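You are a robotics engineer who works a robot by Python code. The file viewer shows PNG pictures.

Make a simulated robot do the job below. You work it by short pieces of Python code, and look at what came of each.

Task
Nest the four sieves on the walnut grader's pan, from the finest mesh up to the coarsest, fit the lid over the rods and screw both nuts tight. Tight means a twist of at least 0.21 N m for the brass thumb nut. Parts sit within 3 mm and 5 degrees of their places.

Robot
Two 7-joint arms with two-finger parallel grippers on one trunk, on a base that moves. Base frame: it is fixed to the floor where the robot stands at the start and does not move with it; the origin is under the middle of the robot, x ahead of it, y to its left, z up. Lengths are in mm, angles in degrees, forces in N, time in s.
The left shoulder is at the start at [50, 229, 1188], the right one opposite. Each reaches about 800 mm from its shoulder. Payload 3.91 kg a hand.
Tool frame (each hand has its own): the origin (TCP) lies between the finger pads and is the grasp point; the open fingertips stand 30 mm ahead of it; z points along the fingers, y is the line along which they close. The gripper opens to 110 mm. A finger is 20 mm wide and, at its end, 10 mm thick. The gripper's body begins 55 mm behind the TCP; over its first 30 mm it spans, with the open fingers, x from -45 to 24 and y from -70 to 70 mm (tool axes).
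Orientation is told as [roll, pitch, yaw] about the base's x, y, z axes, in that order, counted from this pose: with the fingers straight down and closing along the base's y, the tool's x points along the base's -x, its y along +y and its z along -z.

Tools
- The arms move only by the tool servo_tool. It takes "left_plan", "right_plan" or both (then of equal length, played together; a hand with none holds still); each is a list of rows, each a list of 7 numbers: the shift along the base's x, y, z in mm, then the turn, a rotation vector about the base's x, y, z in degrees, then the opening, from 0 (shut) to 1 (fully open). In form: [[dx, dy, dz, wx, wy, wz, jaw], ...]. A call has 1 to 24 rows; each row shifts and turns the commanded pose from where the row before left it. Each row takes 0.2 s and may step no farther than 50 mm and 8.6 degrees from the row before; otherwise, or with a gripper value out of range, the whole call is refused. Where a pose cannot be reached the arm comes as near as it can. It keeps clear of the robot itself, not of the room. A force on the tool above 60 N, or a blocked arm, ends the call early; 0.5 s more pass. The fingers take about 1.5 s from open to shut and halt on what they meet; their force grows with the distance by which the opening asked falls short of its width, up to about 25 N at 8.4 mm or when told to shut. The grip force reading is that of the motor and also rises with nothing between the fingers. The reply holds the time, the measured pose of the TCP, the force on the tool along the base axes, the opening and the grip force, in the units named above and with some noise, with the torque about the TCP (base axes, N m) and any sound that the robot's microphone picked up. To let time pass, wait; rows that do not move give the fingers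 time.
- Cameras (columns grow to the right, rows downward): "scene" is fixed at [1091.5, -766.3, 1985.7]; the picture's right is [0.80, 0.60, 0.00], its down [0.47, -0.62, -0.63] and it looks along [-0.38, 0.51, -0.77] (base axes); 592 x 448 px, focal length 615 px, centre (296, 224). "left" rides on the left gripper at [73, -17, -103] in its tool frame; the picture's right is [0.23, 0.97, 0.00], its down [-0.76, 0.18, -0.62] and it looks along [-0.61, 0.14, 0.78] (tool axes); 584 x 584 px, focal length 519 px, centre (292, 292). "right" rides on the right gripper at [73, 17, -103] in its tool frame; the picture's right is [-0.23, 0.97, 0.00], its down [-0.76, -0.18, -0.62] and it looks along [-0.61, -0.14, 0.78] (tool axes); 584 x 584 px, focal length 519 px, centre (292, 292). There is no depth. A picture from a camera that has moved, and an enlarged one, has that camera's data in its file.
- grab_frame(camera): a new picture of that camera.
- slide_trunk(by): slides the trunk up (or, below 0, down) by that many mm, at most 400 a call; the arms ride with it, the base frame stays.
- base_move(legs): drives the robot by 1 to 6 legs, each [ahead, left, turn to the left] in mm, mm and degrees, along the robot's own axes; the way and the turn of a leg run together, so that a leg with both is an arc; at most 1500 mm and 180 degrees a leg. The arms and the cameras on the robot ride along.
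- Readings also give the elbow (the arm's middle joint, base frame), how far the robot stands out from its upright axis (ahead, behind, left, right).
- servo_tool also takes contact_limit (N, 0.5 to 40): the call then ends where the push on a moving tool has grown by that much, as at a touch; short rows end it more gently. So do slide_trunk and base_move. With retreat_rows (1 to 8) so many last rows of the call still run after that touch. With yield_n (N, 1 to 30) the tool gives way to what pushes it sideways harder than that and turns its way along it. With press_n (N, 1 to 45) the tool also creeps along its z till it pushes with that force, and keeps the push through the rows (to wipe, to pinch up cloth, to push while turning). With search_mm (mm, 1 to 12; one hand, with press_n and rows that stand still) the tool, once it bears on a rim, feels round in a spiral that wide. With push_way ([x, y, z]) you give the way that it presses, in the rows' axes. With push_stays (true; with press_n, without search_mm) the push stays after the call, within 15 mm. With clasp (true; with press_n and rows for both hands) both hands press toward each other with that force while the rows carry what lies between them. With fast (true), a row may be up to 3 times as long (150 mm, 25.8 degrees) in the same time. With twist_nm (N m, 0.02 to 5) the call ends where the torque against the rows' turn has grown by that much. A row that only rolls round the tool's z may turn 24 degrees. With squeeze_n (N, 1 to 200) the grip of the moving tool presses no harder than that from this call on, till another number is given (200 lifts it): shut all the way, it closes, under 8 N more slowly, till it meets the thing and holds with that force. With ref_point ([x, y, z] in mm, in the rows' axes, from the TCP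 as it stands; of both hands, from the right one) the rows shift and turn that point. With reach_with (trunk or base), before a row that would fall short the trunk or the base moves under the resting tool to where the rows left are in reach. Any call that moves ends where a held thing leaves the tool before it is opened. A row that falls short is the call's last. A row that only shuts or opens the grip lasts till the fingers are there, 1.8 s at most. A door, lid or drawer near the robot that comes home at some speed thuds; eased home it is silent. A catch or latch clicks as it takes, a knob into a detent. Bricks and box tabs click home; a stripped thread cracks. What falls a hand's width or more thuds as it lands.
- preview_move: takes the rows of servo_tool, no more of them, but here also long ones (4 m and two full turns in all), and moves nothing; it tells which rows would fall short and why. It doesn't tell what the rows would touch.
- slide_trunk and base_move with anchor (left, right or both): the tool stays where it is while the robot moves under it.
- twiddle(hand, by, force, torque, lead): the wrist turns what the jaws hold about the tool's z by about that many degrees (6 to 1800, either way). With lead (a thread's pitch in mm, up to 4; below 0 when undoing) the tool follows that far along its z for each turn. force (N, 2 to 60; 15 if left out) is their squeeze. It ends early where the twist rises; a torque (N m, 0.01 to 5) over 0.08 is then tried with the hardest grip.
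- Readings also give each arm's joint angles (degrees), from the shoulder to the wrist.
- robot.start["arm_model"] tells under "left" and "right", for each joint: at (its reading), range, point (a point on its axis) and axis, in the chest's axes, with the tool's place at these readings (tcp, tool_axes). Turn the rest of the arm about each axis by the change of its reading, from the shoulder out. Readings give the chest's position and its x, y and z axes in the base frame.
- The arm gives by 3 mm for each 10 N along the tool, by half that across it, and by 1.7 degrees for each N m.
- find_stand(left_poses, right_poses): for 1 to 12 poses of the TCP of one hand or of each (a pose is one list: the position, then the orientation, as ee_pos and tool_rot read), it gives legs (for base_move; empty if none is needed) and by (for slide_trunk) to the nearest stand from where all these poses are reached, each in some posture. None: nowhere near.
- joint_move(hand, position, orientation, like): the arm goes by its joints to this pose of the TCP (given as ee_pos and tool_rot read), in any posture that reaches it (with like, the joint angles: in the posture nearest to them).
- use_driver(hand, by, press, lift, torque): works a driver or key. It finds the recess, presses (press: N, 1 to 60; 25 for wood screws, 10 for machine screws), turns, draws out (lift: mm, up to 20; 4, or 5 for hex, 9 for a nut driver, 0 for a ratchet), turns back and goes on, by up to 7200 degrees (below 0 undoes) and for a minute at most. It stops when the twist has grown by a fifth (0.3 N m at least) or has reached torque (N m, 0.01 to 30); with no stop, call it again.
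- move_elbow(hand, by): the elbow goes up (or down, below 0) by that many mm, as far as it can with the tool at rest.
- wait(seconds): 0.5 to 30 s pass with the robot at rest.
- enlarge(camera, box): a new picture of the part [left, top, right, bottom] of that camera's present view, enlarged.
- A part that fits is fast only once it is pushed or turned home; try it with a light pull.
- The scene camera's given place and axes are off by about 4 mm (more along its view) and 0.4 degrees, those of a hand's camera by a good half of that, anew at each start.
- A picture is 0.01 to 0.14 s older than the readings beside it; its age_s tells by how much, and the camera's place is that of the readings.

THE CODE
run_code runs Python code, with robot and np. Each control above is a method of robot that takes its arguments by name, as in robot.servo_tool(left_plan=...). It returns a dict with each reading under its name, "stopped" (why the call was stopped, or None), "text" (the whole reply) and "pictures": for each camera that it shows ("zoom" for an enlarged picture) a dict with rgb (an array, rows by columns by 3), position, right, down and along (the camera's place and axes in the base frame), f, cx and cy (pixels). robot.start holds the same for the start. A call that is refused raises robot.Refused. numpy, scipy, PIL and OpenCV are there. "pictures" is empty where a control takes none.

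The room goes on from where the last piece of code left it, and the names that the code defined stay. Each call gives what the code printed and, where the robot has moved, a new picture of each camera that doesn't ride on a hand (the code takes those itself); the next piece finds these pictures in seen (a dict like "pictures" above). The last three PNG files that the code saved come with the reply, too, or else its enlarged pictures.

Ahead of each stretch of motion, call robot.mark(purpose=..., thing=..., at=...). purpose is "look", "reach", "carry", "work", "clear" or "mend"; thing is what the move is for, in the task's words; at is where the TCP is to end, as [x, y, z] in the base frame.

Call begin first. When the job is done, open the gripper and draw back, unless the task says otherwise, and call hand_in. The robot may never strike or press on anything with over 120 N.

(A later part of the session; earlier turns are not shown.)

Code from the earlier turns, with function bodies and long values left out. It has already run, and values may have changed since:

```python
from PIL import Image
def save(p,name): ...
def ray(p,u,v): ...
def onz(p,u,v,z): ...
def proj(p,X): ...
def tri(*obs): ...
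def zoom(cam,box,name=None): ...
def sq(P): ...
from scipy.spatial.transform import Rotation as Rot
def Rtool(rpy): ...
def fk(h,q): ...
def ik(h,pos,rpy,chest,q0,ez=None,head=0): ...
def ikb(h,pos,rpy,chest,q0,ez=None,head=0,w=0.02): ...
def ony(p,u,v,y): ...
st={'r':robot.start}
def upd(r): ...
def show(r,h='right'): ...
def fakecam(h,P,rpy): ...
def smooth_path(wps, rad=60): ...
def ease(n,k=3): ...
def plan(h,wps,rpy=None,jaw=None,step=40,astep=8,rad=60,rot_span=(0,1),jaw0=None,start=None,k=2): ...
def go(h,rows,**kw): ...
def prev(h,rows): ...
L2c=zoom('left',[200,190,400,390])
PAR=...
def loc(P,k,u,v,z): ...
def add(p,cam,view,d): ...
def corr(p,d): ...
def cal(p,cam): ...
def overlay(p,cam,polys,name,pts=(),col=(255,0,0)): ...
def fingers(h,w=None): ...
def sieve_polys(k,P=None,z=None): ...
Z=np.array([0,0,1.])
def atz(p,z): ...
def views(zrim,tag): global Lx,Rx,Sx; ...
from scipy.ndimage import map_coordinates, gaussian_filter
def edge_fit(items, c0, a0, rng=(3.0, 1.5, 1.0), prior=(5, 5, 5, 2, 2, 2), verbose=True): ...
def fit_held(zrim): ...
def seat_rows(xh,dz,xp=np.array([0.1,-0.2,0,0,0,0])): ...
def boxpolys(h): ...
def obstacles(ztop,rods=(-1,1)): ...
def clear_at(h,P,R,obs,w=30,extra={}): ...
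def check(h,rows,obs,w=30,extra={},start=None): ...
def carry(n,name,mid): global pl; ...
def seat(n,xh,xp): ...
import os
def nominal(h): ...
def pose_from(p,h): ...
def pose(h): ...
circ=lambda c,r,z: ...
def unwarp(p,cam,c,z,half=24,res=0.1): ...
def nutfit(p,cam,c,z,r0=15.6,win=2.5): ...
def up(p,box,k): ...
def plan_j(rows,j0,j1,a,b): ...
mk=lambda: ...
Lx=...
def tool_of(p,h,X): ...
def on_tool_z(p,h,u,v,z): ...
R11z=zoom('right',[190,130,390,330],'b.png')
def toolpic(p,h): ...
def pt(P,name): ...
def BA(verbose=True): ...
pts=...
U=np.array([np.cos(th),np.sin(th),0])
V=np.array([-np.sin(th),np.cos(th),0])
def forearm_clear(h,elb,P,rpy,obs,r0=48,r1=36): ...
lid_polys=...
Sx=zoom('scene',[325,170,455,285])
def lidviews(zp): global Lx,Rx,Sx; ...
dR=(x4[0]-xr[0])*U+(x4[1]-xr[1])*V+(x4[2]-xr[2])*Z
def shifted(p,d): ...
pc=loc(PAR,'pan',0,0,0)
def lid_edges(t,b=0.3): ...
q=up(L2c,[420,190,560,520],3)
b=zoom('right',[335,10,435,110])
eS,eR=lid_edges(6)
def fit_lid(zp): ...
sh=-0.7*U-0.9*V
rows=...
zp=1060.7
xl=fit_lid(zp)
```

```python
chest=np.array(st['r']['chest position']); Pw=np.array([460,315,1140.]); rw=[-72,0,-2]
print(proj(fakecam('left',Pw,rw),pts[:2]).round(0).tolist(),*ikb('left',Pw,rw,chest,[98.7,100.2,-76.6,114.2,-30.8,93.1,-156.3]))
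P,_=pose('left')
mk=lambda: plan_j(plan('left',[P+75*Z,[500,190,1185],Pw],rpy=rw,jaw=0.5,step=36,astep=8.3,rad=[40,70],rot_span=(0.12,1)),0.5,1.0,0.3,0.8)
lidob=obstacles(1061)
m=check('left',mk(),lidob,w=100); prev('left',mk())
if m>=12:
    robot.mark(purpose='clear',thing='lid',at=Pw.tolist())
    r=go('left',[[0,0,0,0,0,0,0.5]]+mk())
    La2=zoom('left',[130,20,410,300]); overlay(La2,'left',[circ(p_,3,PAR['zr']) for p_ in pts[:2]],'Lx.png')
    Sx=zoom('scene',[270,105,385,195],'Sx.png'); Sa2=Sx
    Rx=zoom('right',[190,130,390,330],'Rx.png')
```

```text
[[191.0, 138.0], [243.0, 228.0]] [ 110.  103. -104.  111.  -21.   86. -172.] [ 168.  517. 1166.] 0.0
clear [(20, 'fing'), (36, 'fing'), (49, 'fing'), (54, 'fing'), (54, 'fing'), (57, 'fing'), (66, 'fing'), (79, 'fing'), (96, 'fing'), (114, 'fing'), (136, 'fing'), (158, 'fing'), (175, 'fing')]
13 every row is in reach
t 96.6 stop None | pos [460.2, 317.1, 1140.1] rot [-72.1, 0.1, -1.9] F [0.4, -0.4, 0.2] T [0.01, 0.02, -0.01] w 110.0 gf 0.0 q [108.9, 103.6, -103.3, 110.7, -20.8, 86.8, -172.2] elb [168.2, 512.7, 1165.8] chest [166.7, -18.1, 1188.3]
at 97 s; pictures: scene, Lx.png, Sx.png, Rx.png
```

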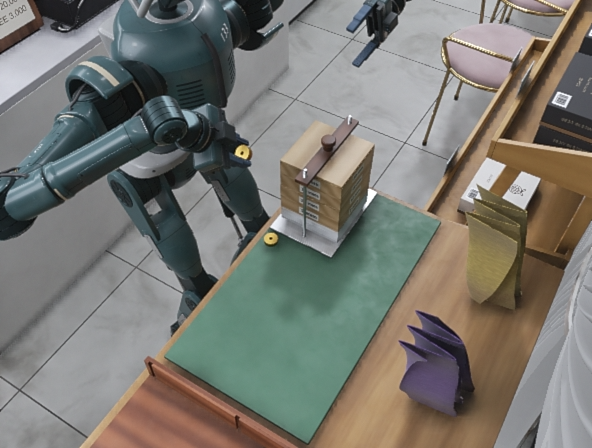

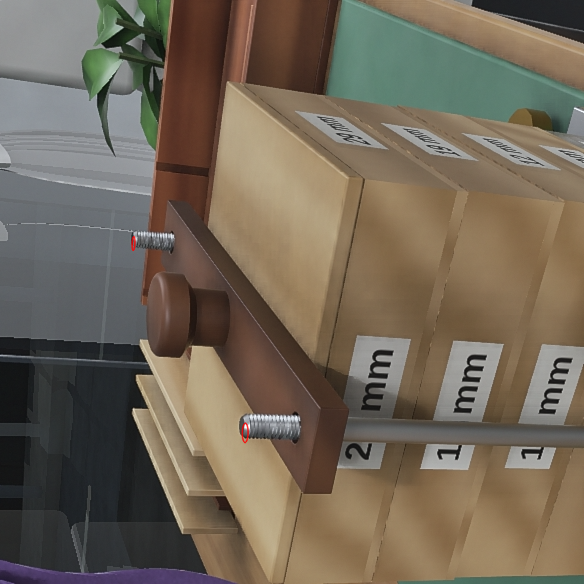

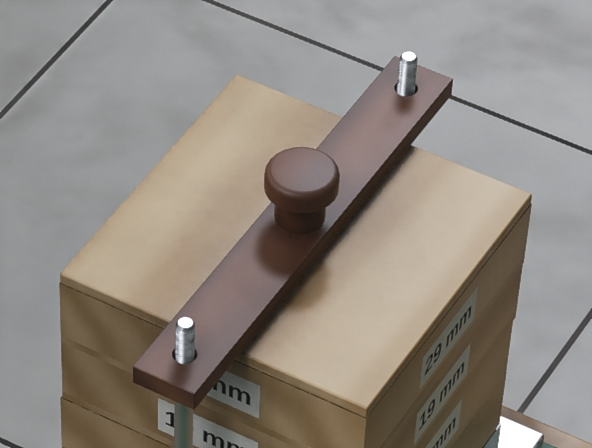

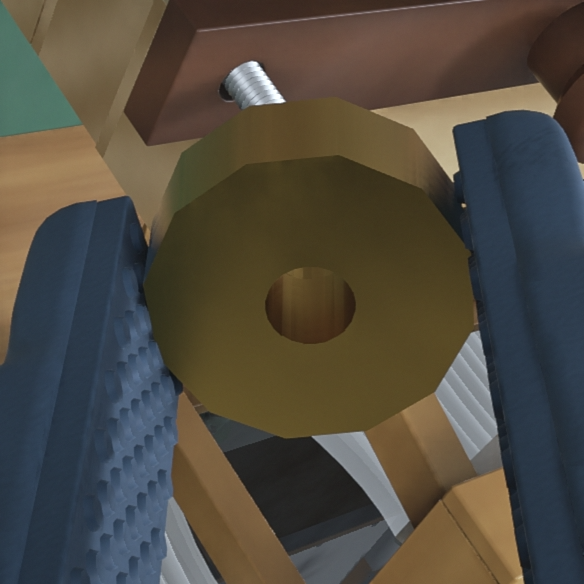

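```python
def zoom_at(cam,X,half,ref=None):
    p=ref or robot.grab_frame(camera=cam)['pictures'][cam]; c=proj(cal(p,cam),X); H,W_=np.shape(p['rgb'])[:2]; hy=half*H/W_
    x0=int(np.clip(c[0]-half,0,W_-2*half)); y0=int(np.clip(c[1]-hy,0,H-2*hy))
    return zoom(cam,[x0,y0,int(x0+2*half),int(y0+2*hy)])
rodR,rodL=pts[0],pts[1]
LrL=zoom_at('left',rodL+5*Z,49); LrR=zoom_at('left',rodR+5*Z,49); SrR=zoom_at('scene',rodR+5*Z,49); SrL=zoom_at('scene',rodL+5*Z,49)
# thread pitch from the stripes
zz=np.arange(-16,-2,0.05); q=cal(LrL,'left'); dirc=(q['position']-rodL)*[1,1,0]; dirc/=np.linalg.norm(dirc)
uv=proj(q,rodL+4*dirc+zz[:,None]*Z)-0.5; I=map_coordinates(np.asarray(LrL['rgb']).astype(float).mean(2),[uv[:,1],uv[:,0]],order=1); I-=I.mean()
ps=np.arange(0.8,4,0.01); print('pitch',ps[np.argmax([abs((I*np.exp(2j*np.pi*zz/p_)).sum()) for p_ in ps])])
def nut_in_tool():
    p=zoom('right',[190,130,390,330]); tp=toolpic(p,'right'); tp['rgb']=p['rgb']; z=17.
    for _ in range(3):
        x,e=nutfit(tp,'right',[0,0],z,win=3.5); z=(z+107)*15.47/x[2]-107
    return np.array([x[0],x[1],z]),e
nt,e=nut_in_tool(); print('nut in tool',nt,e)
yawp=55.
tgt=rodR+(6+17+nt[2])*Z-Rtool([0,0,yawp])@[nt[0],nt[1],0]
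robot.mark(purpose='carry',thing='brass thumb nut',at=(tgt-7*Z).tolist())
rows=plan('right',[tgt+35*Z,tgt],rpy=[0,0,yawp],jaw=0.0,step=24,rad=25,rot_span=(0,0.85))
r=go('right',rows); print(tgt,pose('right'))
def nutviews(rod,dz):
    global Sx,Lx,Rx
    polys=[circ(rod,3,PAR['zr']),circ(rod,15.8,PAR['zr']+dz+17),circ(rod,15.8,PAR['zr']+dz+5)]
    Lx=zoom_at('left',rod+5*Z,49); overlay(Lx,'left',polys,'Lx.png')
    Sx=zoom_at('scene',rod+5*Z,49); overlay(up(Sx,[176,104,416,344],2),'scene',polys,'Sx.png')
    Rx=zoom('right',[0,0,584,584]); overlay(Rx,'right',polys+lid_polys('pan',1060.7-PAR['zlp']),'Rx.png')
nutviews(rodR,6)
```

```text
pitch 1.2400000000000004
nut in tool [ 0.65  0.14 16.05] 0.427
t 98.7 stop None | pos [581.9, -59.8, 1126.3] rot [-0.3, 0.0, 55.0] F [-0.1, 0.7, 0.1] T [0.01, 0.0, -0.01] w 31.1 gf 25.3 q [111.3, 22.1, -91.9, 98.1, -69.9, 93.3, -158.9] elb [491.1, -345.9, 1293.8] chest [166.7, -18.0, 1188.2]
[ 582.46  -59.8  1127.78] (array([ 582.26,  -58.85, 1127.74]), array([-0.25, -0.05, 55.17]))
at 99 s; pictures: scene, Lx.png, Sx.png, Rx.png
```

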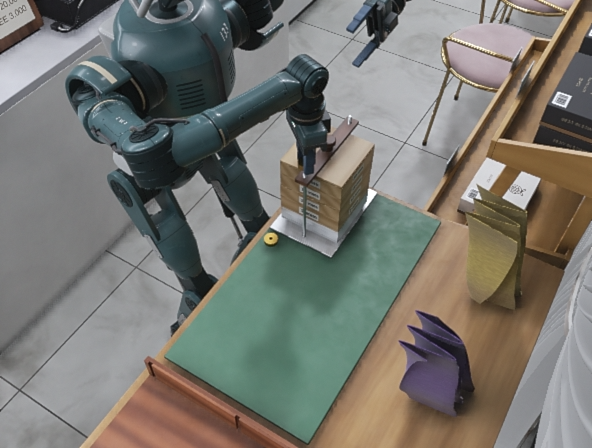

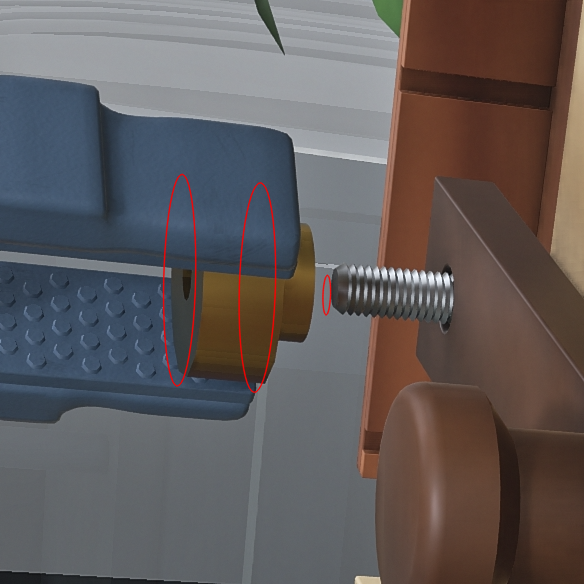

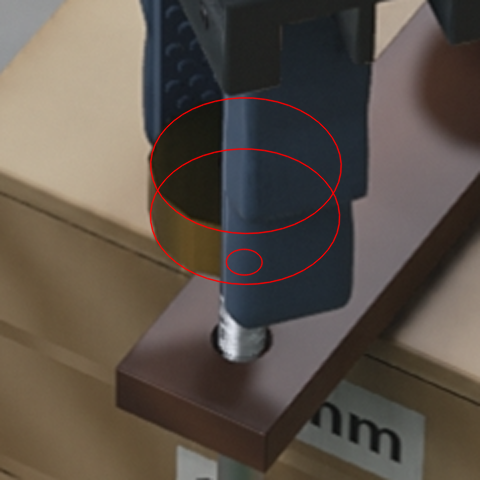

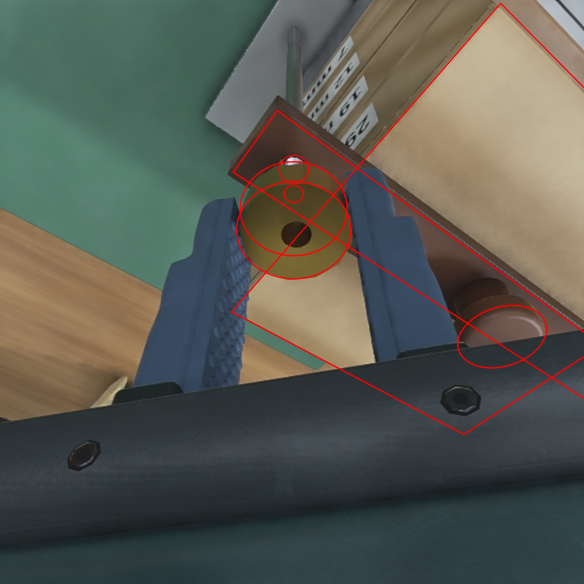

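```python
Rz=zoom('right',[215,130,375,290],'Rz.png')
tp=toolpic(R11z,'right'); tp['rgb']=R11z['rgb']; z=17.
for _ in range(3):
    x,e=nutfit(tp,'right',[0,0],z,win=3.5); z=(z+107)*15.47/x[2]-107
nt=np.array([x[0],x[1],z]); print('nut in tool',nt,e)
P,rp=pose_from(Rz,'right'); R=Rtool(rp)
ax=[P+R@[nt[0],nt[1],z_] for z_ in (nt[2],70)]
overlay(Rz,'right',[ax,[P+R@[nt[0]+4*np.cos(t),nt[1]+4*np.sin(t),56.5] for t in np.linspace(0,6.28,30)]],'Rz.png')
print(proj(cal(Rz,'right'),P+R@[nt[0],nt[1],56.5]),proj(cal(Rz,'right'),P+R@[nt[0],nt[1]+1,56.5]),proj(cal(Rz,'right'),P+R@[nt[0]+1,nt[1],56.5]))
save(up(Lx,[260,200,470,360],4),'Lx.png')
```

```text
nut in tool [ 0.74  0.13 16.05] 0.019
[293.64 148.96] [304.13 146.69] [291.23 139.22]
at 99 s; pictures: Rz.png, Lx.png
```

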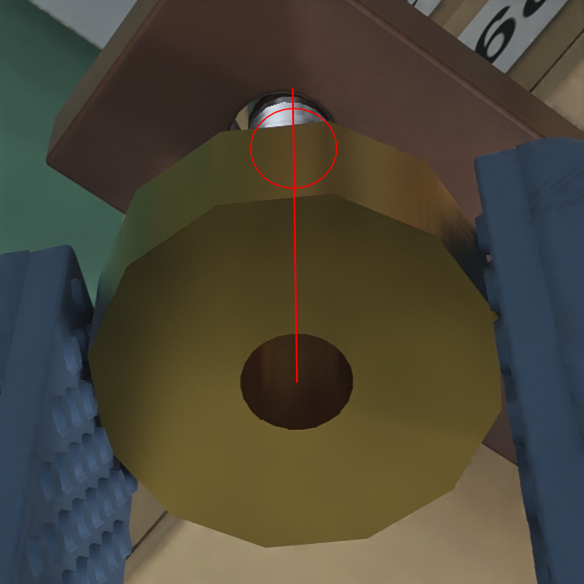

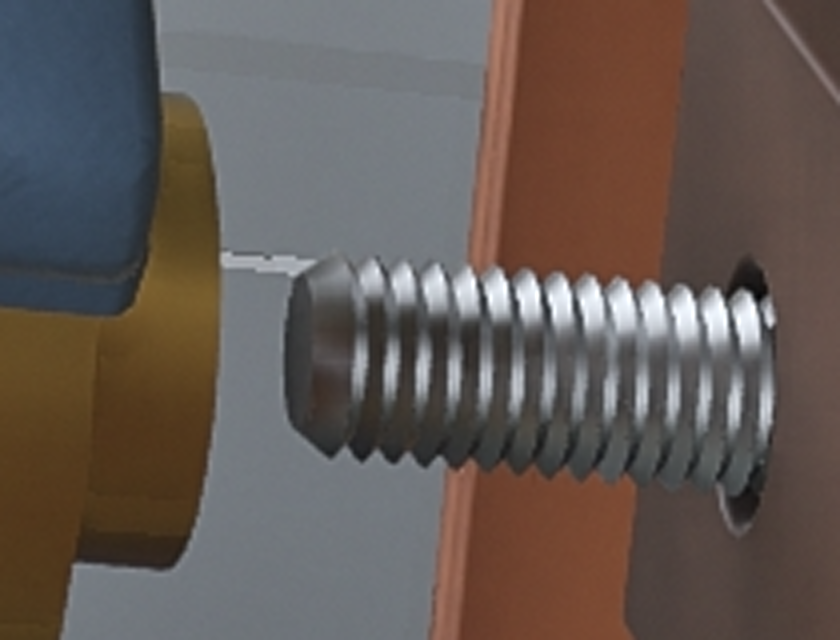

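```python
P,rp=pose('right'); w=Rot.from_matrix(Rtool([0,0,rp[2]])@Rtool(rp).T).as_rotvec(degrees=True)*0.7
rows=[[0.45,0,-1.5,float(w[0]),float(w[1]),0,0.0]]+[[0,0,-1.2,0,0,0,0.0]]*7
r=go('right',rows,contact_limit=3); print(pose('right')); print(r['text'][-300:])
nutviews(rodR,0); save(Lx,'Lx.png'); os.remove('Rx.png')
```

```text
t 100.6 stop None | pos [583.4, -59.8, 1118.7] rot [0.2, 0.2, 55.1] F [0.0, -0.5, -0.1] T [-0.03, 0.03, -0.03] w 31.1 gf 25.0 q [110.2, 22.1, -92.3, 98.4, -70.5, 92.6, -158.9] elb [496.1, -344.7, 1288.9] chest [166.7, -18.0, 1188.2]
(array([ 582.68,  -60.06, 1117.06]), array([ 0.17,  0.23, 55.12]))
n about the tool's z of: [360.0, -10.0]
trunk travel left (down, up): [-408.0, 95.0]
robot x, y, heading: [168.8, -18.7, -0.3]
stands out: [476.0, 295.0, 588.0, 382.0]
chest position: [166.7, -18.0, 1188.2]
chest axes: [[1.0, -0.0016, -0.0001], [0.0016, 1.0, 0.0], [0.0001, 0.0, 1.0]]
stops so far: 1
at 101 s; pictures: scene, Sx.png, Lx.png
```

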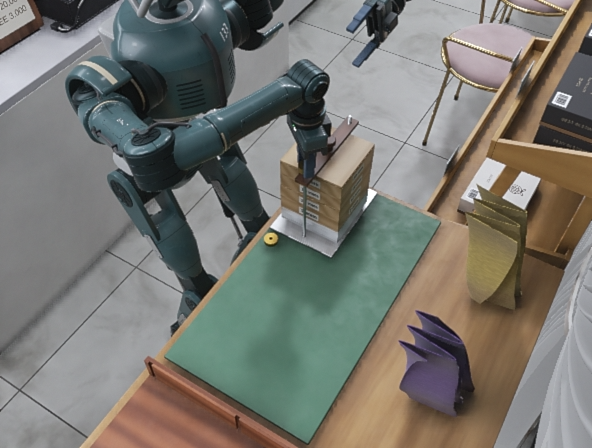

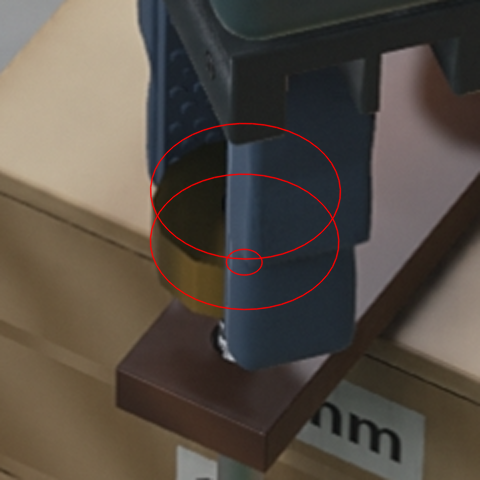

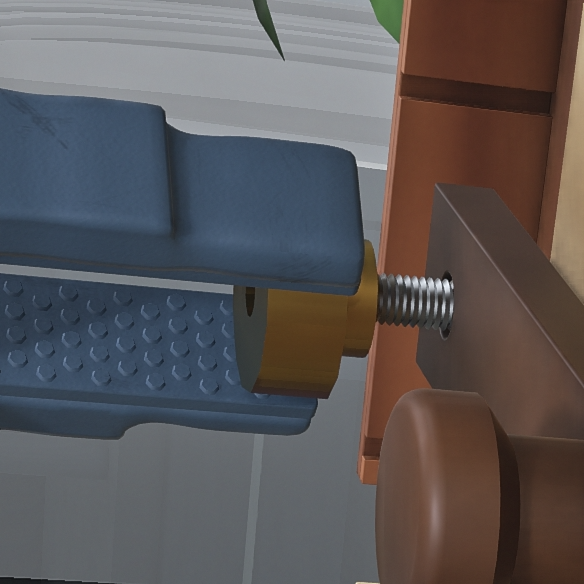

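```python
r=go('right',[[0,0,-1.5,0,0,0,0.0]]*9,contact_limit=3); print(pose('right')); print(r['text'][-200:])
nutviews(rodR,0); save(Lx,'Lx.png'); os.remove('Rx.png'); os.remove('Sx.png')
```

```text
t 102.7 stop stopped in row 8 (right hand): the force on the tool changed by as much as was asked; the commanded pose now lies on the row's line, as far along as the tool got | pos [582.8, -59.9, 1109.6] rot [0.1, 0.2, 55.1] F [-0.1, -1.8, 1.1] T [-0.1, 0.0, 0.01] w 30.9 gf 24.9 q [109.3, 22.3, -92.9, 99.0, -71.5, 91.8, -158.5] elb [492.1, -346.4, 1283.3] chest [166.5, -18.2, 1188.2]
(array([ 583.27,  -60.34, 1108.47]), array([ 0.17,  0.22, 55.03]))
0.0001, -0.0002, 1.0]]
stops so far: 1
stopped in row 8 (right hand): the force on the tool changed by as much as was asked; the commanded pose now lies on the row's line, as far along as the tool got
at 103 s; pictures: scene, Lx.png
```

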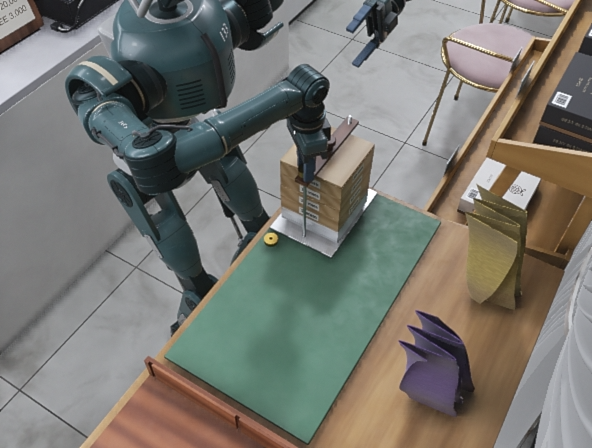

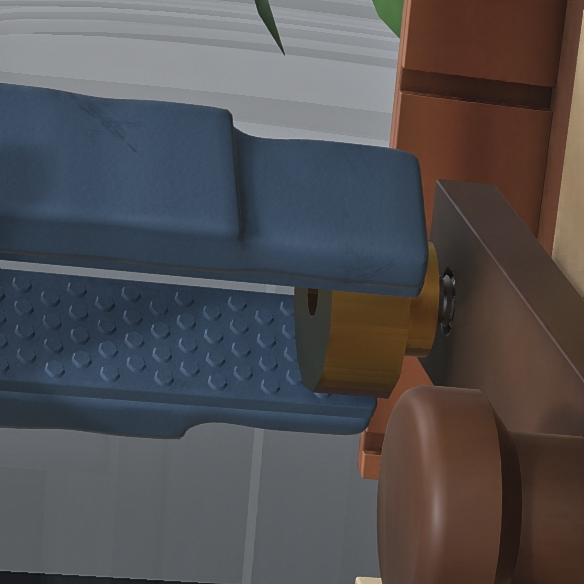

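```python
robot.mark(purpose='work',thing='brass thumb nut',at=[583,-60,1106])
r=upd(robot.twiddle(hand='right',by=1080,lead=1.25,torque=0.3,force=15)); show(r); print(r['text'][-600:])
nutviews(rodR,-18); save(Lx,'Lx.png'); save(Rx,'Rx.png'); os.remove('Sx.png')
```

```text
t 141.2 stop None | pos [583.9, -60.3, 1105.4] rot [-0.7, -0.4, -125.9] F [-0.2, -0.2, -0.1] T [0.0, -0.02, 0.01] w 48.0 gf 0.0 q [100.1, 22.1, -82.6, 99.0, -78.0, 99.7, 24.3] elb [505.2, -347.4, 1242.0] chest [166.6, -18.1, 1188.2]
 -60.3, 1105.4]
right_tool_rot: [-0.7, -0.4, -125.9]
right_ft_force: [-0.2, -0.2, -0.1]
right_mean force: [0.08, 0.21, -0.18]
right_ft_torque: [0.0, -0.02, 0.01]
right_grip_width: 48.0
right_gripper_force: 0.0
right_joint angles: [100.1, 22.1, -82.6, 99.0, -78.0, 99.7, 24.3]
right_elbow: [505.2, -347.4, 1242.0]
trunk travel left (down, up): [-408.0, 95.0]
robot x, y, heading: [168.8, -18.7, -0.3]
stands out: [499.0, 295.0, 588.0, 385.0]
chest position: [166.6, -18.1, 1188.2]
chest axes: [[1.0, -0.0016, 0.0], [0.0016, 1.0, 0.0], [0.0, 0.0, 1.0]]
stops so far: 1
fingers rolled: 1080.0
strokes: 7
at 141 s; pictures: scene, Lx.png, Rx.png
```

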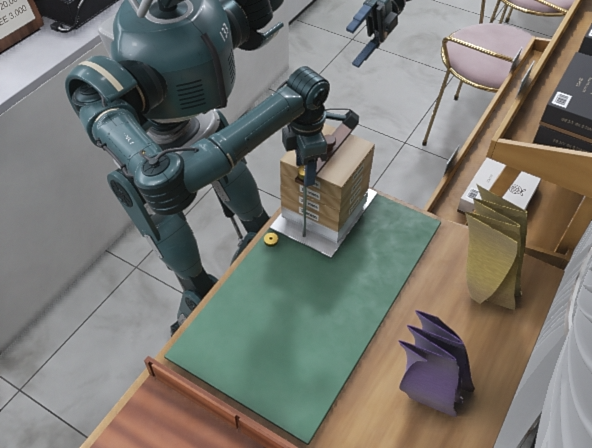

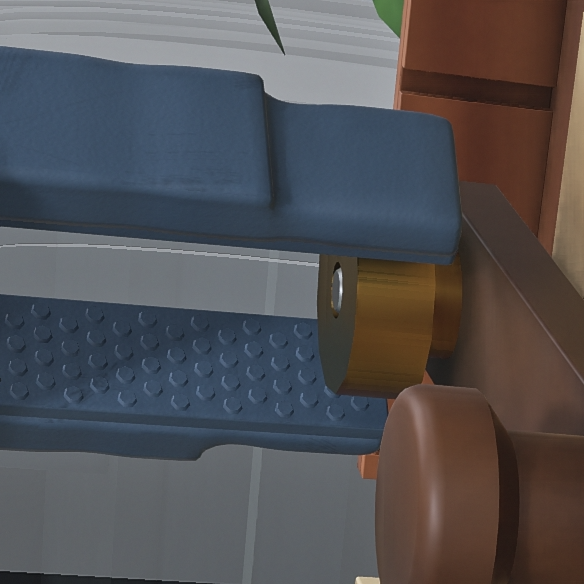

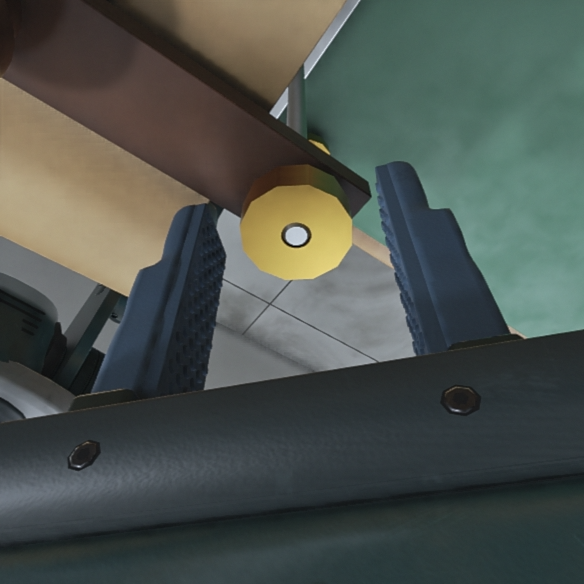

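```python
r=upd(robot.twiddle(hand='right',by=540,lead=1.25,torque=0.3,force=15)); show(r); print(r['text'][-400:])
nutviews(rodR,-18); save(Lx,'Lx.png'); save(Rx,'Rx.png'); os.remove('Sx.png')
```

```text
t 158.1 stop the twist at the wrist rose to the torque asked for | pos [582.8, -60.1, 1103.9] rot [-0.7, -0.5, -93.8] F [-0.2, -0.4, -0.1] T [0.01, 0.02, 0.03] w 48.3 gf 0.1 q [96.1, 21.2, -77.9, 98.9, -81.3, 103.8, -6.9] elb [509.4, -342.6, 1222.5] chest [166.6, -18.1, 1188.2]
3, 103.8, -6.9]
right_elbow: [509.4, -342.6, 1222.5]
trunk travel left (down, up): [-408.0, 95.0]
robot x, y, heading: [168.8, -18.7, -0.3]
stands out: [474.0, 295.0, 588.0, 383.0]
chest position: [166.6, -18.1, 1188.2]
chest axes: [[1.0, -0.0016, 0.0], [0.0016, 1.0, 0.0], [0.0, 0.0, 1.0]]
stops so far: 1
fingers rolled: 208.0
strokes: 4
stopped: the twist at the wrist rose to the torque asked for
at 158 s; pictures: scene, Lx.png, Rx.png
```

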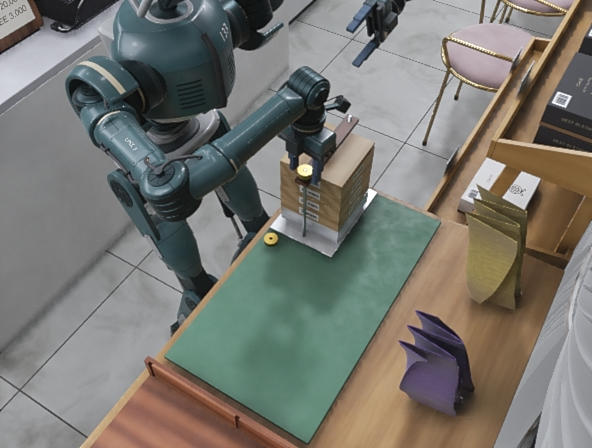

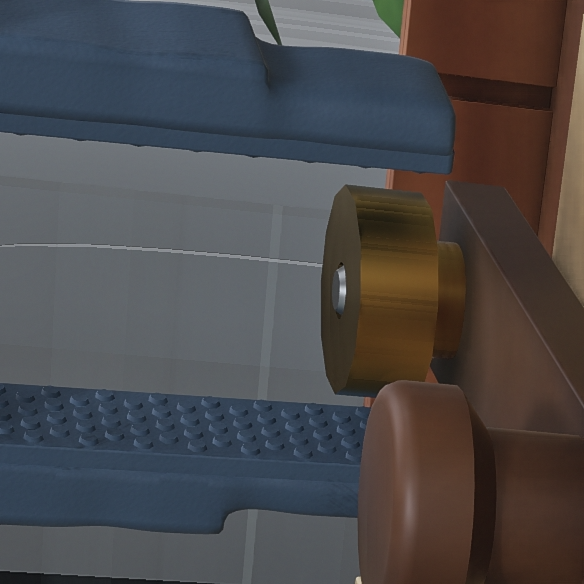

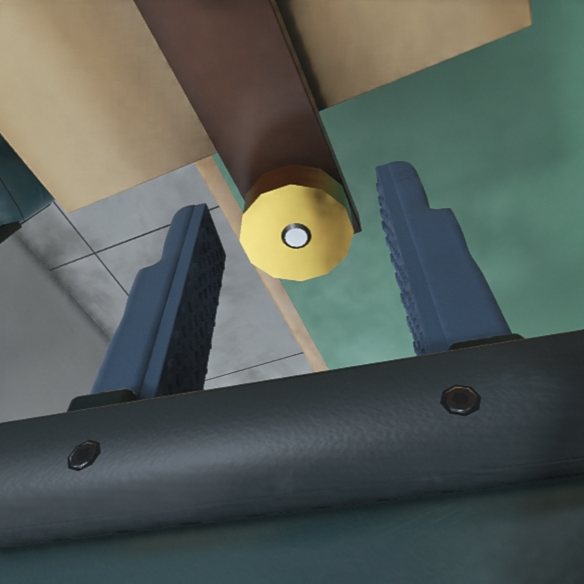

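```python
La3=zoom('left',[130,20,410,300],'Lx.png'); Sa3=zoom('scene',[270,105,385,195],'Sx.png')
b=zoom_at('left',rodL+5*Z,49); Image.fromarray(np.hstack([LrL['rgb'],b['rgb']]).astype('uint8')).save('b.png'); print(LrL['cx'],LrL['cy'],b['cx'],b['cy'])
```

```text
601.9 679.3 625.7 691.3
at 158 s; pictures: Lx.png, Sx.png, b.png
```

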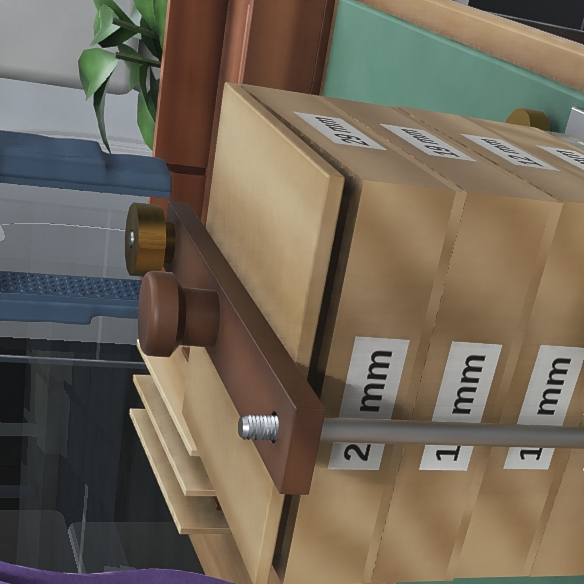

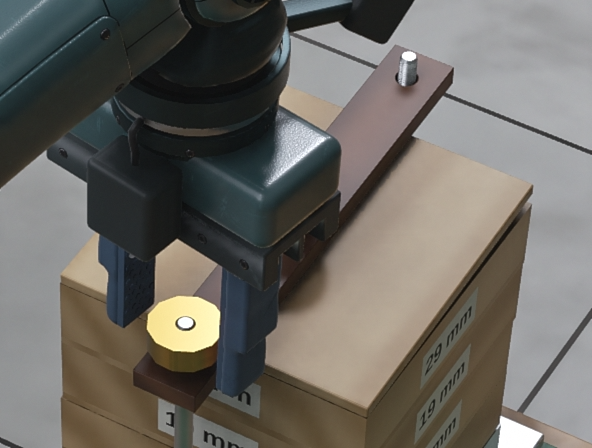

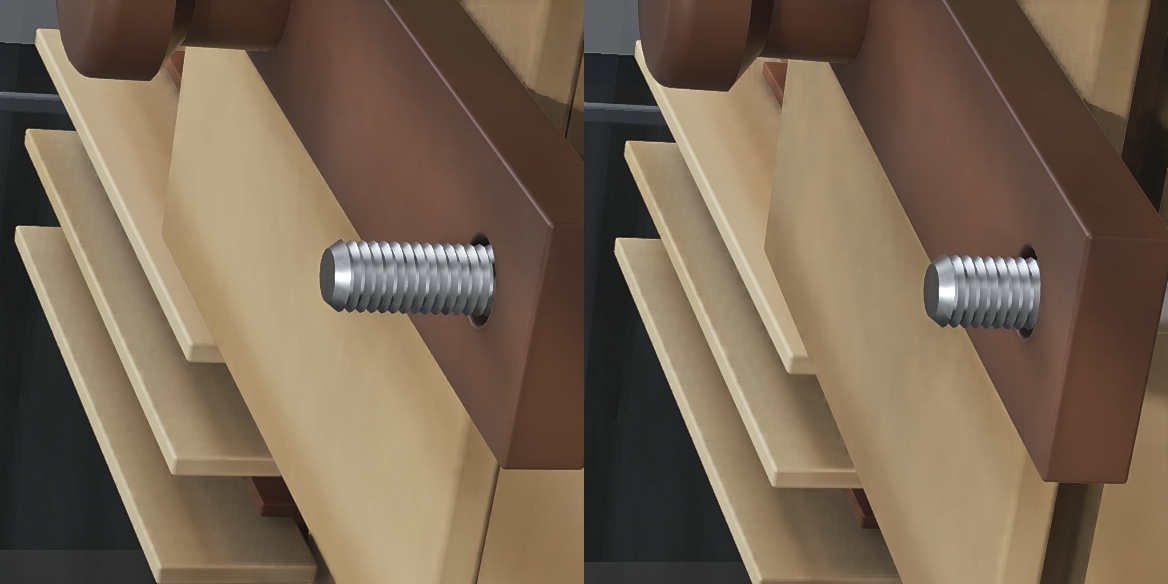

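```python
robot.mark(purpose='mend',thing='brass thumb nut',at=[583,-60,1104.5])
P,rp=pose('right'); zt=Rtool(rp)[:,2]; print(P,rp)
rows=[[0,0,0,0,0,0,0.0]]+[[0,0,0]+[float(c) for c in -zt*a_]+[0.0] for a_ in (5,10,18,22,22,22,22,18,10)]
r=go('right',rows,squeeze_n=200); print(r['text'][-330:])
La3=zoom('left',[130,20,410,300],'Lx.png')
b=zoom_at('left',rodL+5*Z,49); Image.fromarray(np.hstack([LrL['rgb'],b['rgb']]).astype('uint8')).save('b.png'); print(LrL['cx'],LrL['cy'],b['cx'],b['cy'])
```

```text
[ 583.16  -60.45 1104.13] [ -0.79  -0.46 -93.79]
t 161.0 stop None | pos [582.7, -59.7, 1104.3] rot [-0.1, 0.9, 55.5] F [-0.7, 0.2, 2.5] T [-0.03, -0.18, -0.05] w 29.2 gf 24.4 q [97.0, 21.2, -78.9, 98.9, -80.9, 103.2, -156.2] elb [510.0, -342.6, 1224.7] chest [166.4, -18.0, 1187.9]
ight joints allow a turn about the tool's z of: [360.0, -10.0]
trunk travel left (down, up): [-408.0, 95.0]
robot x, y, heading: [168.8, -18.7, -0.3]
stands out: [476.0, 295.0, 588.0, 382.0]
chest position: [166.4, -18.0, 1187.9]
chest axes: [[1.0, -0.0016, 0.0003], [0.0016, 1.0, -0.0001], [-0.0003, 0.0001, 1.0]]
stops so far: 1
601.9 679.3 625.7 691.3
at 161 s; pictures: scene, Lx.png, b.png
```

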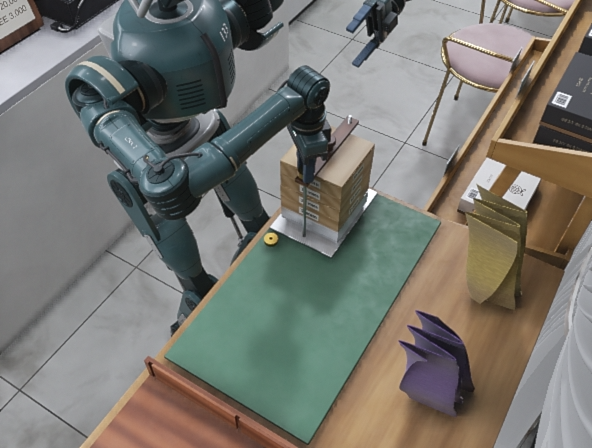

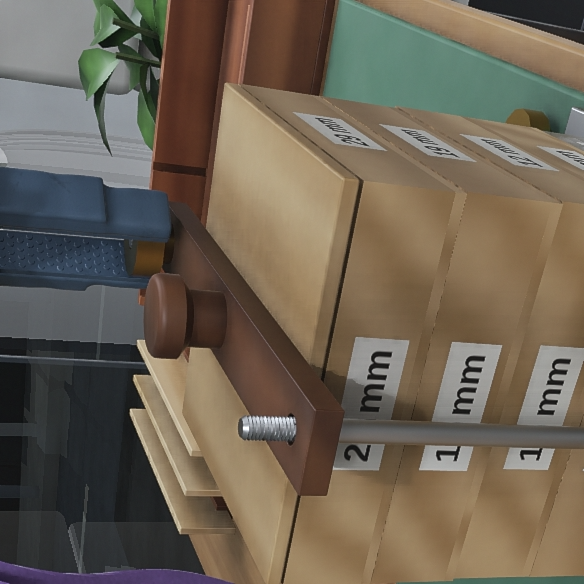

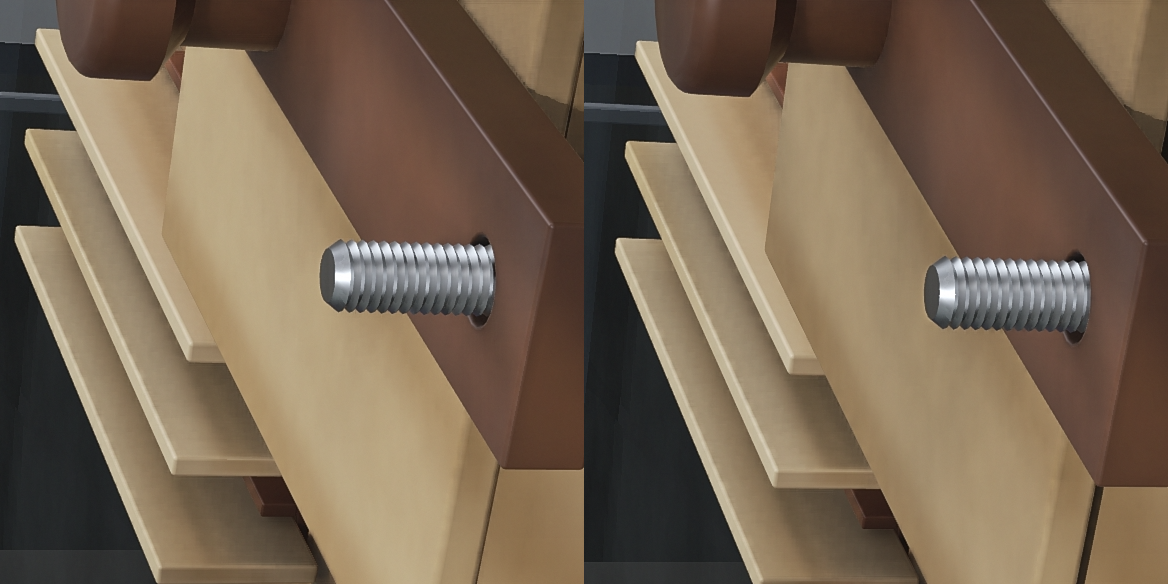

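```python
X,rad=obstacles(1061)
ex=[loc(PAR,'pan',a_,b_,z) for a_ in(-14,-7,0,7,14) for b_ in np.linspace(-112,112,57) for z in(1061,1071)]+circ(pc,16,1097)
exn=[p_ for z in(1076,1088) for p_ in circ(rodR,16,z)]
ob2=(np.vstack([X,ex,exn]),np.concatenate([rad,np.zeros(len(ex)+len(exn))]))
n1=np.array([PAR['n1x'],PAR['n1y'],0]); yawn=61.
Sn=zoom('scene',[235,205,333,279]); x,e=nutfit(Sn,'scene',n1,PAR['zn']); print(x,e)
g=n1+894.5*Z; xt=Rtool([0,0,yawn])[:,0]
P,_=pose('right')
mk=lambda: plan('right',[P+45*Z,atz(g+32*xt,1135),atz(g+22*xt,965),atz(g+7*xt,930)],rpy=[0,0,yawn],jaw=0.44,step=32,rad=[18,45,20],rot_span=(0.1,0.8))
check('right',mk(),ob2,w=48); prev('right',mk()); print(clear_at('right',g,Rtool([0,0,yawn]),ob2,w=48))
print(*ikb('right',g,[0,0,yawn],np.array(r['chest position']),r['right_joint angles']))
```

```text
[-0.11  0.05 15.57 -9.46] 0.028
clear [(-4, 'fing'), (3, 'fing'), (20, 'fing'), (28, 'fing'), (45, 'fing'), (65, 'fing'), (67, 'fing'), (53, 'box'), (39, 'box'), (32, 'box'), (28, 'box'), (21, 'box'), (22, 'box')]
13 every row is in reach
{'body': np.float64(25.546605609414883), 'box': np.float64(23.085123276260152), 'cam': np.float64(108.39065229425665), 'camarm': np.float64(75.70507041271213), 'fing': np.float64(40.9791574338034), 'ring': np.float64(20.44914962142364), 'wrist': np.float64(12.39406090604249)}
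[  76.   35.  -95.  117. -106.   84. -158.] [ 473. -410. 1123.] 0.0
at 161 s; pictures: scene, 331_zoom.png
```

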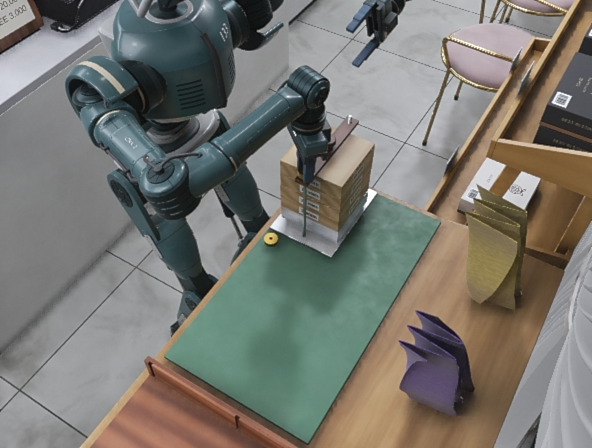

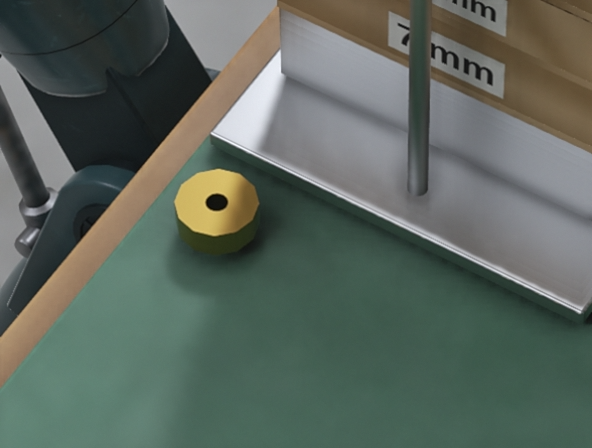

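```python
robot.mark(purpose='clear',thing='brass thumb nut',at=(P+45*Z).tolist())
r=go('right',[[0,0,0,0,0,0,0.44]])
robot.mark(purpose='reach',thing='second brass thumb nut',at=g.tolist())
P,_=pose('right'); r=go('right',mk())
R13=zoom('right',[0,0,584,584]); overlay(R13,'right',[circ(n1,15.8,PAR['zn'])]+fingers('right'),'R6.png')
def nut_tool(p,c0,z0):
    tp=toolpic(p,'right'); tp['rgb']=p['rgb']; z=z0; c=np.array(c0,float); o=cal(tp,'right')['position']
    for _ in range(3):
        x,e=nutfit(tp,'right',c,z,win=3.0); k=15.47/x[2]; X=o+(np.array([c[0]+x[0],c[1]+x[1],z])-o)*k; c=X[:2]; z=X[2]
    return X,e
c0=tool_of(R13,'right',atz(n1,PAR['zn'])); X1,e=nut_tool(R13,c0[:2],c0[2]); print(c0,X1,e)
```

```text
t 161.6 stop None | pos [582.9, -60.1, 1103.5] rot [0.4, 0.7, 55.7] F [-0.8, -0.6, -0.5] T [0.0, 0.0, 0.0] w 47.8 gf 0.1 q [96.8, 21.4, -78.7, 98.9, -80.8, 103.0, -156.4] elb [512.2, -340.2, 1224.7] chest [166.6, -18.0, 1187.8]
t 164.6 stop None | pos [526.6, -122.4, 930.3] rot [-0.1, 0.1, 60.9] F [0.2, -0.6, 0.2] T [-0.03, -0.01, -0.04] w 47.8 gf 0.0 q [80.9, 36.8, -93.6, 119.9, -101.0, 85.8, -157.3] elb [472.4, -417.4, 1146.3] chest [166.7, -18.1, 1188.8]
[-6.13 -0.77 51.21] [-5.91 -0.11 50.7 ] 0.031
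at 165 s; pictures: scene, R6.png
```

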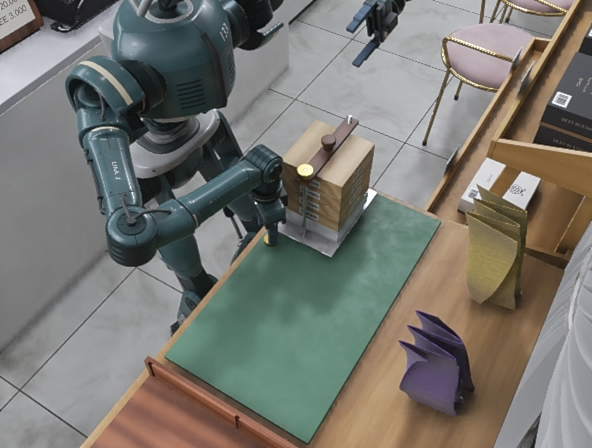

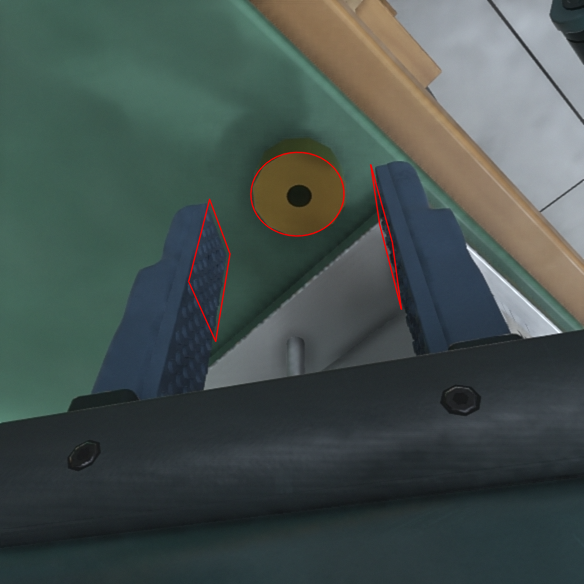

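```python
P,rp=pose('right'); R=Rtool(rp); g2=P+R@(X1-[0.6,0,16.3])
r=go('right',plan('right',[g2],jaw=0.44,step=12))
assert not r['stopped'] and np.linalg.norm(r['right_ft_force'])<3
X2,e=nut_tool(zoom('right',[190,130,390,330]),[0.5,0],16.3); print(X2,e)
assert abs(X2[0]-0.6)<2.5 and abs(X2[1])<4
sh=R@[X2[0]-0.6,0,0] if abs(X2[0]-0.6)>0.5 else np.zeros(3)
rows=([[float(sh[0]),float(sh[1]),0,0,0,0,0.40]] if sh.any() else [])+[[0,0,0,0,0,0,0.0]]
r=go('right',rows); assert 28<r['right_grip_width']<33
nt,e=nut_tool(zoom('right',[190,130,390,330]),[0.5,0],16.3); print('nut in tool',nt,e)
yawp=50.; tgt=rodL+(6+17+nt[2])*Z-Rtool([0,0,yawp])@[nt[0],nt[1],0]
P,_=pose('right')
rows=plan('right',[P+25*Z+3*xt,atz(P+24*xt,965),atz(P+24*xt,1165),atz(tgt,1165),tgt],rpy=[0,0,yawp],jaw=0.0,step=36,rad=[10,20,70,28],rot_span=(0.4,0.9))
m=check('right',rows[:-2],ob2,w=32,extra={'nut':((-16,16),(-16,16),(16,34))}); prev('right',rows)
if m>=11:
    robot.mark(purpose='carry',thing='second brass thumb nut',at=atz(tgt,1109).tolist())
    r=go('right',rows); print(tgt,pose('right'))
    nutviews(rodL,6); save(Lx,'Lx.png'); os.remove('Rx.png')
    Rz=zoom('right',[215,130,375,290]); P,rp=pose_from(Rz,'right'); R=Rtool(rp); zt_=P[2]-1068.7
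    overlay(Rz,'right',[[P+R@[nt[0],nt[1],z_] for z_ in (nt[2],70)],[P+R@[nt[0]+4*np.cos(t),nt[1]+4*np.sin(t),zt_] for t in np.linspace(0,6.28,30)]],'Rz.png')
```

```text
t 165.9 stop None | pos [528.6, -117.5, 895.3] rot [-0.1, -0.1, 60.8] F [0.1, -0.1, 0.2] T [0.01, 0.03, -0.03] w 47.8 gf 0.1 q [77.3, 35.1, -96.2, 117.1, -105.5, 82.8, -157.5] elb [476.5, -409.7, 1129.6] chest [166.6, -18.1, 1188.8]
[-0.2  -1.27 16.46] 0.018
t 166.9 stop None | pos [529.4, -114.6, 897.0] rot [-0.1, -0.2, 60.8] F [0.7, 0.3, -0.3] T [0.05, 0.03, -0.01] w 31.0 gf 25.1 q [77.4, 35.1, -96.1, 117.0, -105.4, 82.9, -157.5] elb [476.5, -409.7, 1129.6] chest [166.7, -18.0, 1188.8]
nut in tool [ 0.53  0.1  17.26] 0.027
clear [(13, 'wrist'), (18, 'wrist'), (22, 'box'), (31, 'box'), (35, 'box'), (50, 'box'), (61, 'nut'), (58, 'nut'), (50, 'nut'), (45, 'nut'), (46, 'nut'), (35, 'nut'), (34, 'nut'), (34, 'nut'), (39, 'fing')]
17 every row is in reach
t 170.7 stop None | pos [563.9, 131.4, 1130.4] rot [-0.2, 0.5, 50.0] F [0.2, 0.3, -1.1] T [-0.04, 0.02, 0.0] w 31.0 gf 25.0 q [106.8, -12.9, -84.6, 67.1, -75.4, 98.1, -148.3] elb [501.7, -157.6, 1273.9] chest [166.7, -18.0, 1187.9]
[ 562.96  131.14 1128.99] (array([ 562.27,  130.43, 1130.44]), array([-0.18,  0.33, 50.13]))
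at 171 s; pictures: scene, Sx.png, Lx.png, Rz.png
```

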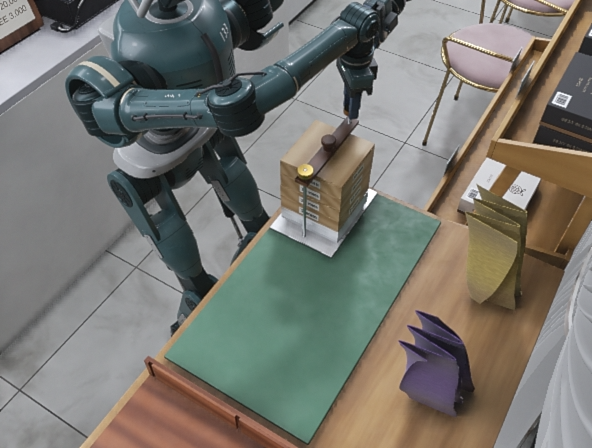

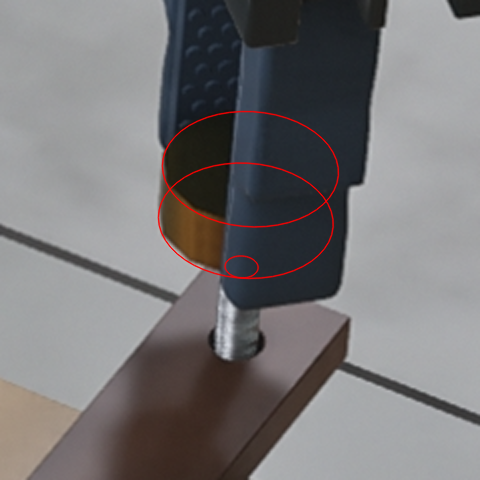

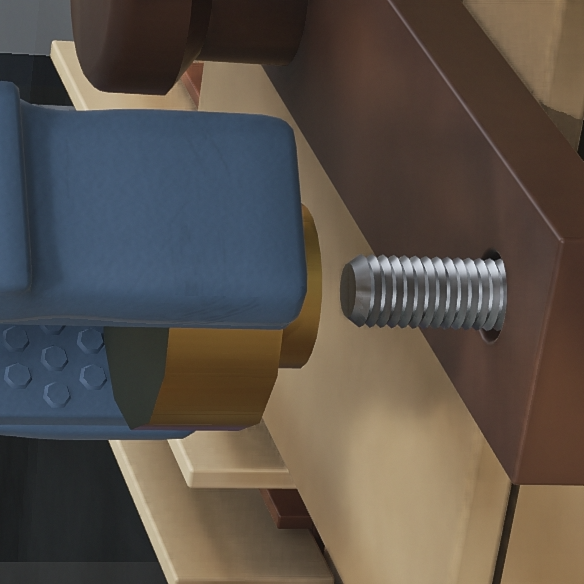

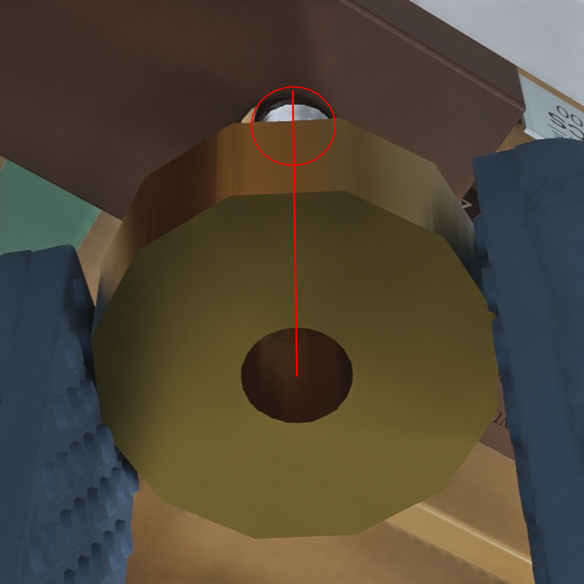

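```python
P,rp=pose('right'); w=Rot.from_matrix(Rtool([0,0,rp[2]])@Rtool(rp).T).as_rotvec(degrees=True)*0.8
rows=[[0.27,0.12,-2,float(w[0]),float(w[1]),0,0.0]]+[[0,0,-1.5,0,0,0,0.0]]*4+[[0,0,-2.8,0,0,0,0.0]]*3+[[0,0,-1.2,0,0,0,0.0]]*5
r=go('right',rows,contact_limit=3); print(pose('right'))
nutviews(rodL,-14); save(Lx,'Lx.png'); os.remove('Rx.png'); os.remove('Sx.png')
```

```text
t 174.0 stop stopped in row 13 (right hand): the force on the tool changed by as much as was asked; the commanded pose now lies on the row's line, as far along as the tool got | pos [563.7, 130.5, 1110.6] rot [0.1, -0.2, 50.0] F [0.1, 0.8, -0.1] T [0.02, -0.02, -0.05] w 30.9 gf 25.3 q [104.7, -12.0, -85.9, 69.6, -76.8, 95.6, -147.4] elb [504.2, -161.9, 1268.2] chest [166.6, -18.0, 1187.8]
(array([ 563.53,  129.95, 1109.93]), array([ 0.12, -0.13, 50.07]))
at 174 s; pictures: scene, Lx.png
```

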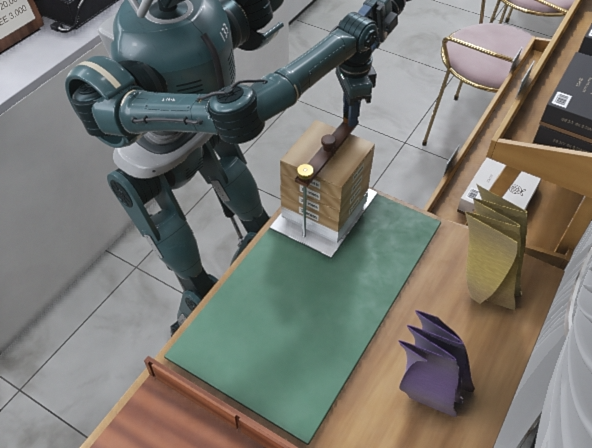

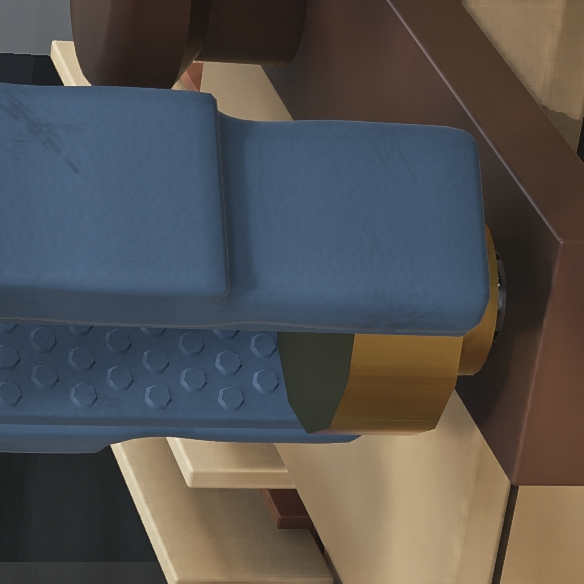

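```python
robot.mark(purpose='work',thing='second brass thumb nut',at=[563,130.5,1105.5])
r=upd(robot.twiddle(hand='right',by=1620,lead=1.25,torque=0.3,force=15)); show(r); print(r['text'][-200:])
La4=zoom('left',[130,20,410,300],'Lx.png'); b=zoom_at('left',rodL+5*Z,49); c=zoom_at('left',rodR+5*Z,49)
Image.fromarray(np.hstack([b['rgb'],c['rgb']]).astype('uint8')).save('b.png'); Sa4=zoom('scene',[270,105,385,195],'Sx.png')
```

```text
t 218.8 stop the twist at the wrist rose to the torque asked for | pos [561.9, 129.8, 1106.3] rot [-0.1, 0.8, -102.9] F [0.2, -0.2, 0.5] T [-0.03, -0.01, 0.01] w 47.4 gf 0.0 q [105.5, -11.6, -87.5, 70.3, -75.5, 93.6, 5.6] elb [505.0, -162.9, 1266.8] chest [166.6, -18.1, 1187.9]
.6, -18.1, 1187.9]
chest axes: [[1.0, -0.0016, 0.0], [0.0016, 1.0, 0.0], [0.0, 0.0, 1.0]]
stops so far: 1
fingers rolled: 1109.0
strokes: 9
stopped: the twist at the wrist rose to the torque asked for
at 219 s; pictures: scene, Lx.png, b.png, Sx.png
```

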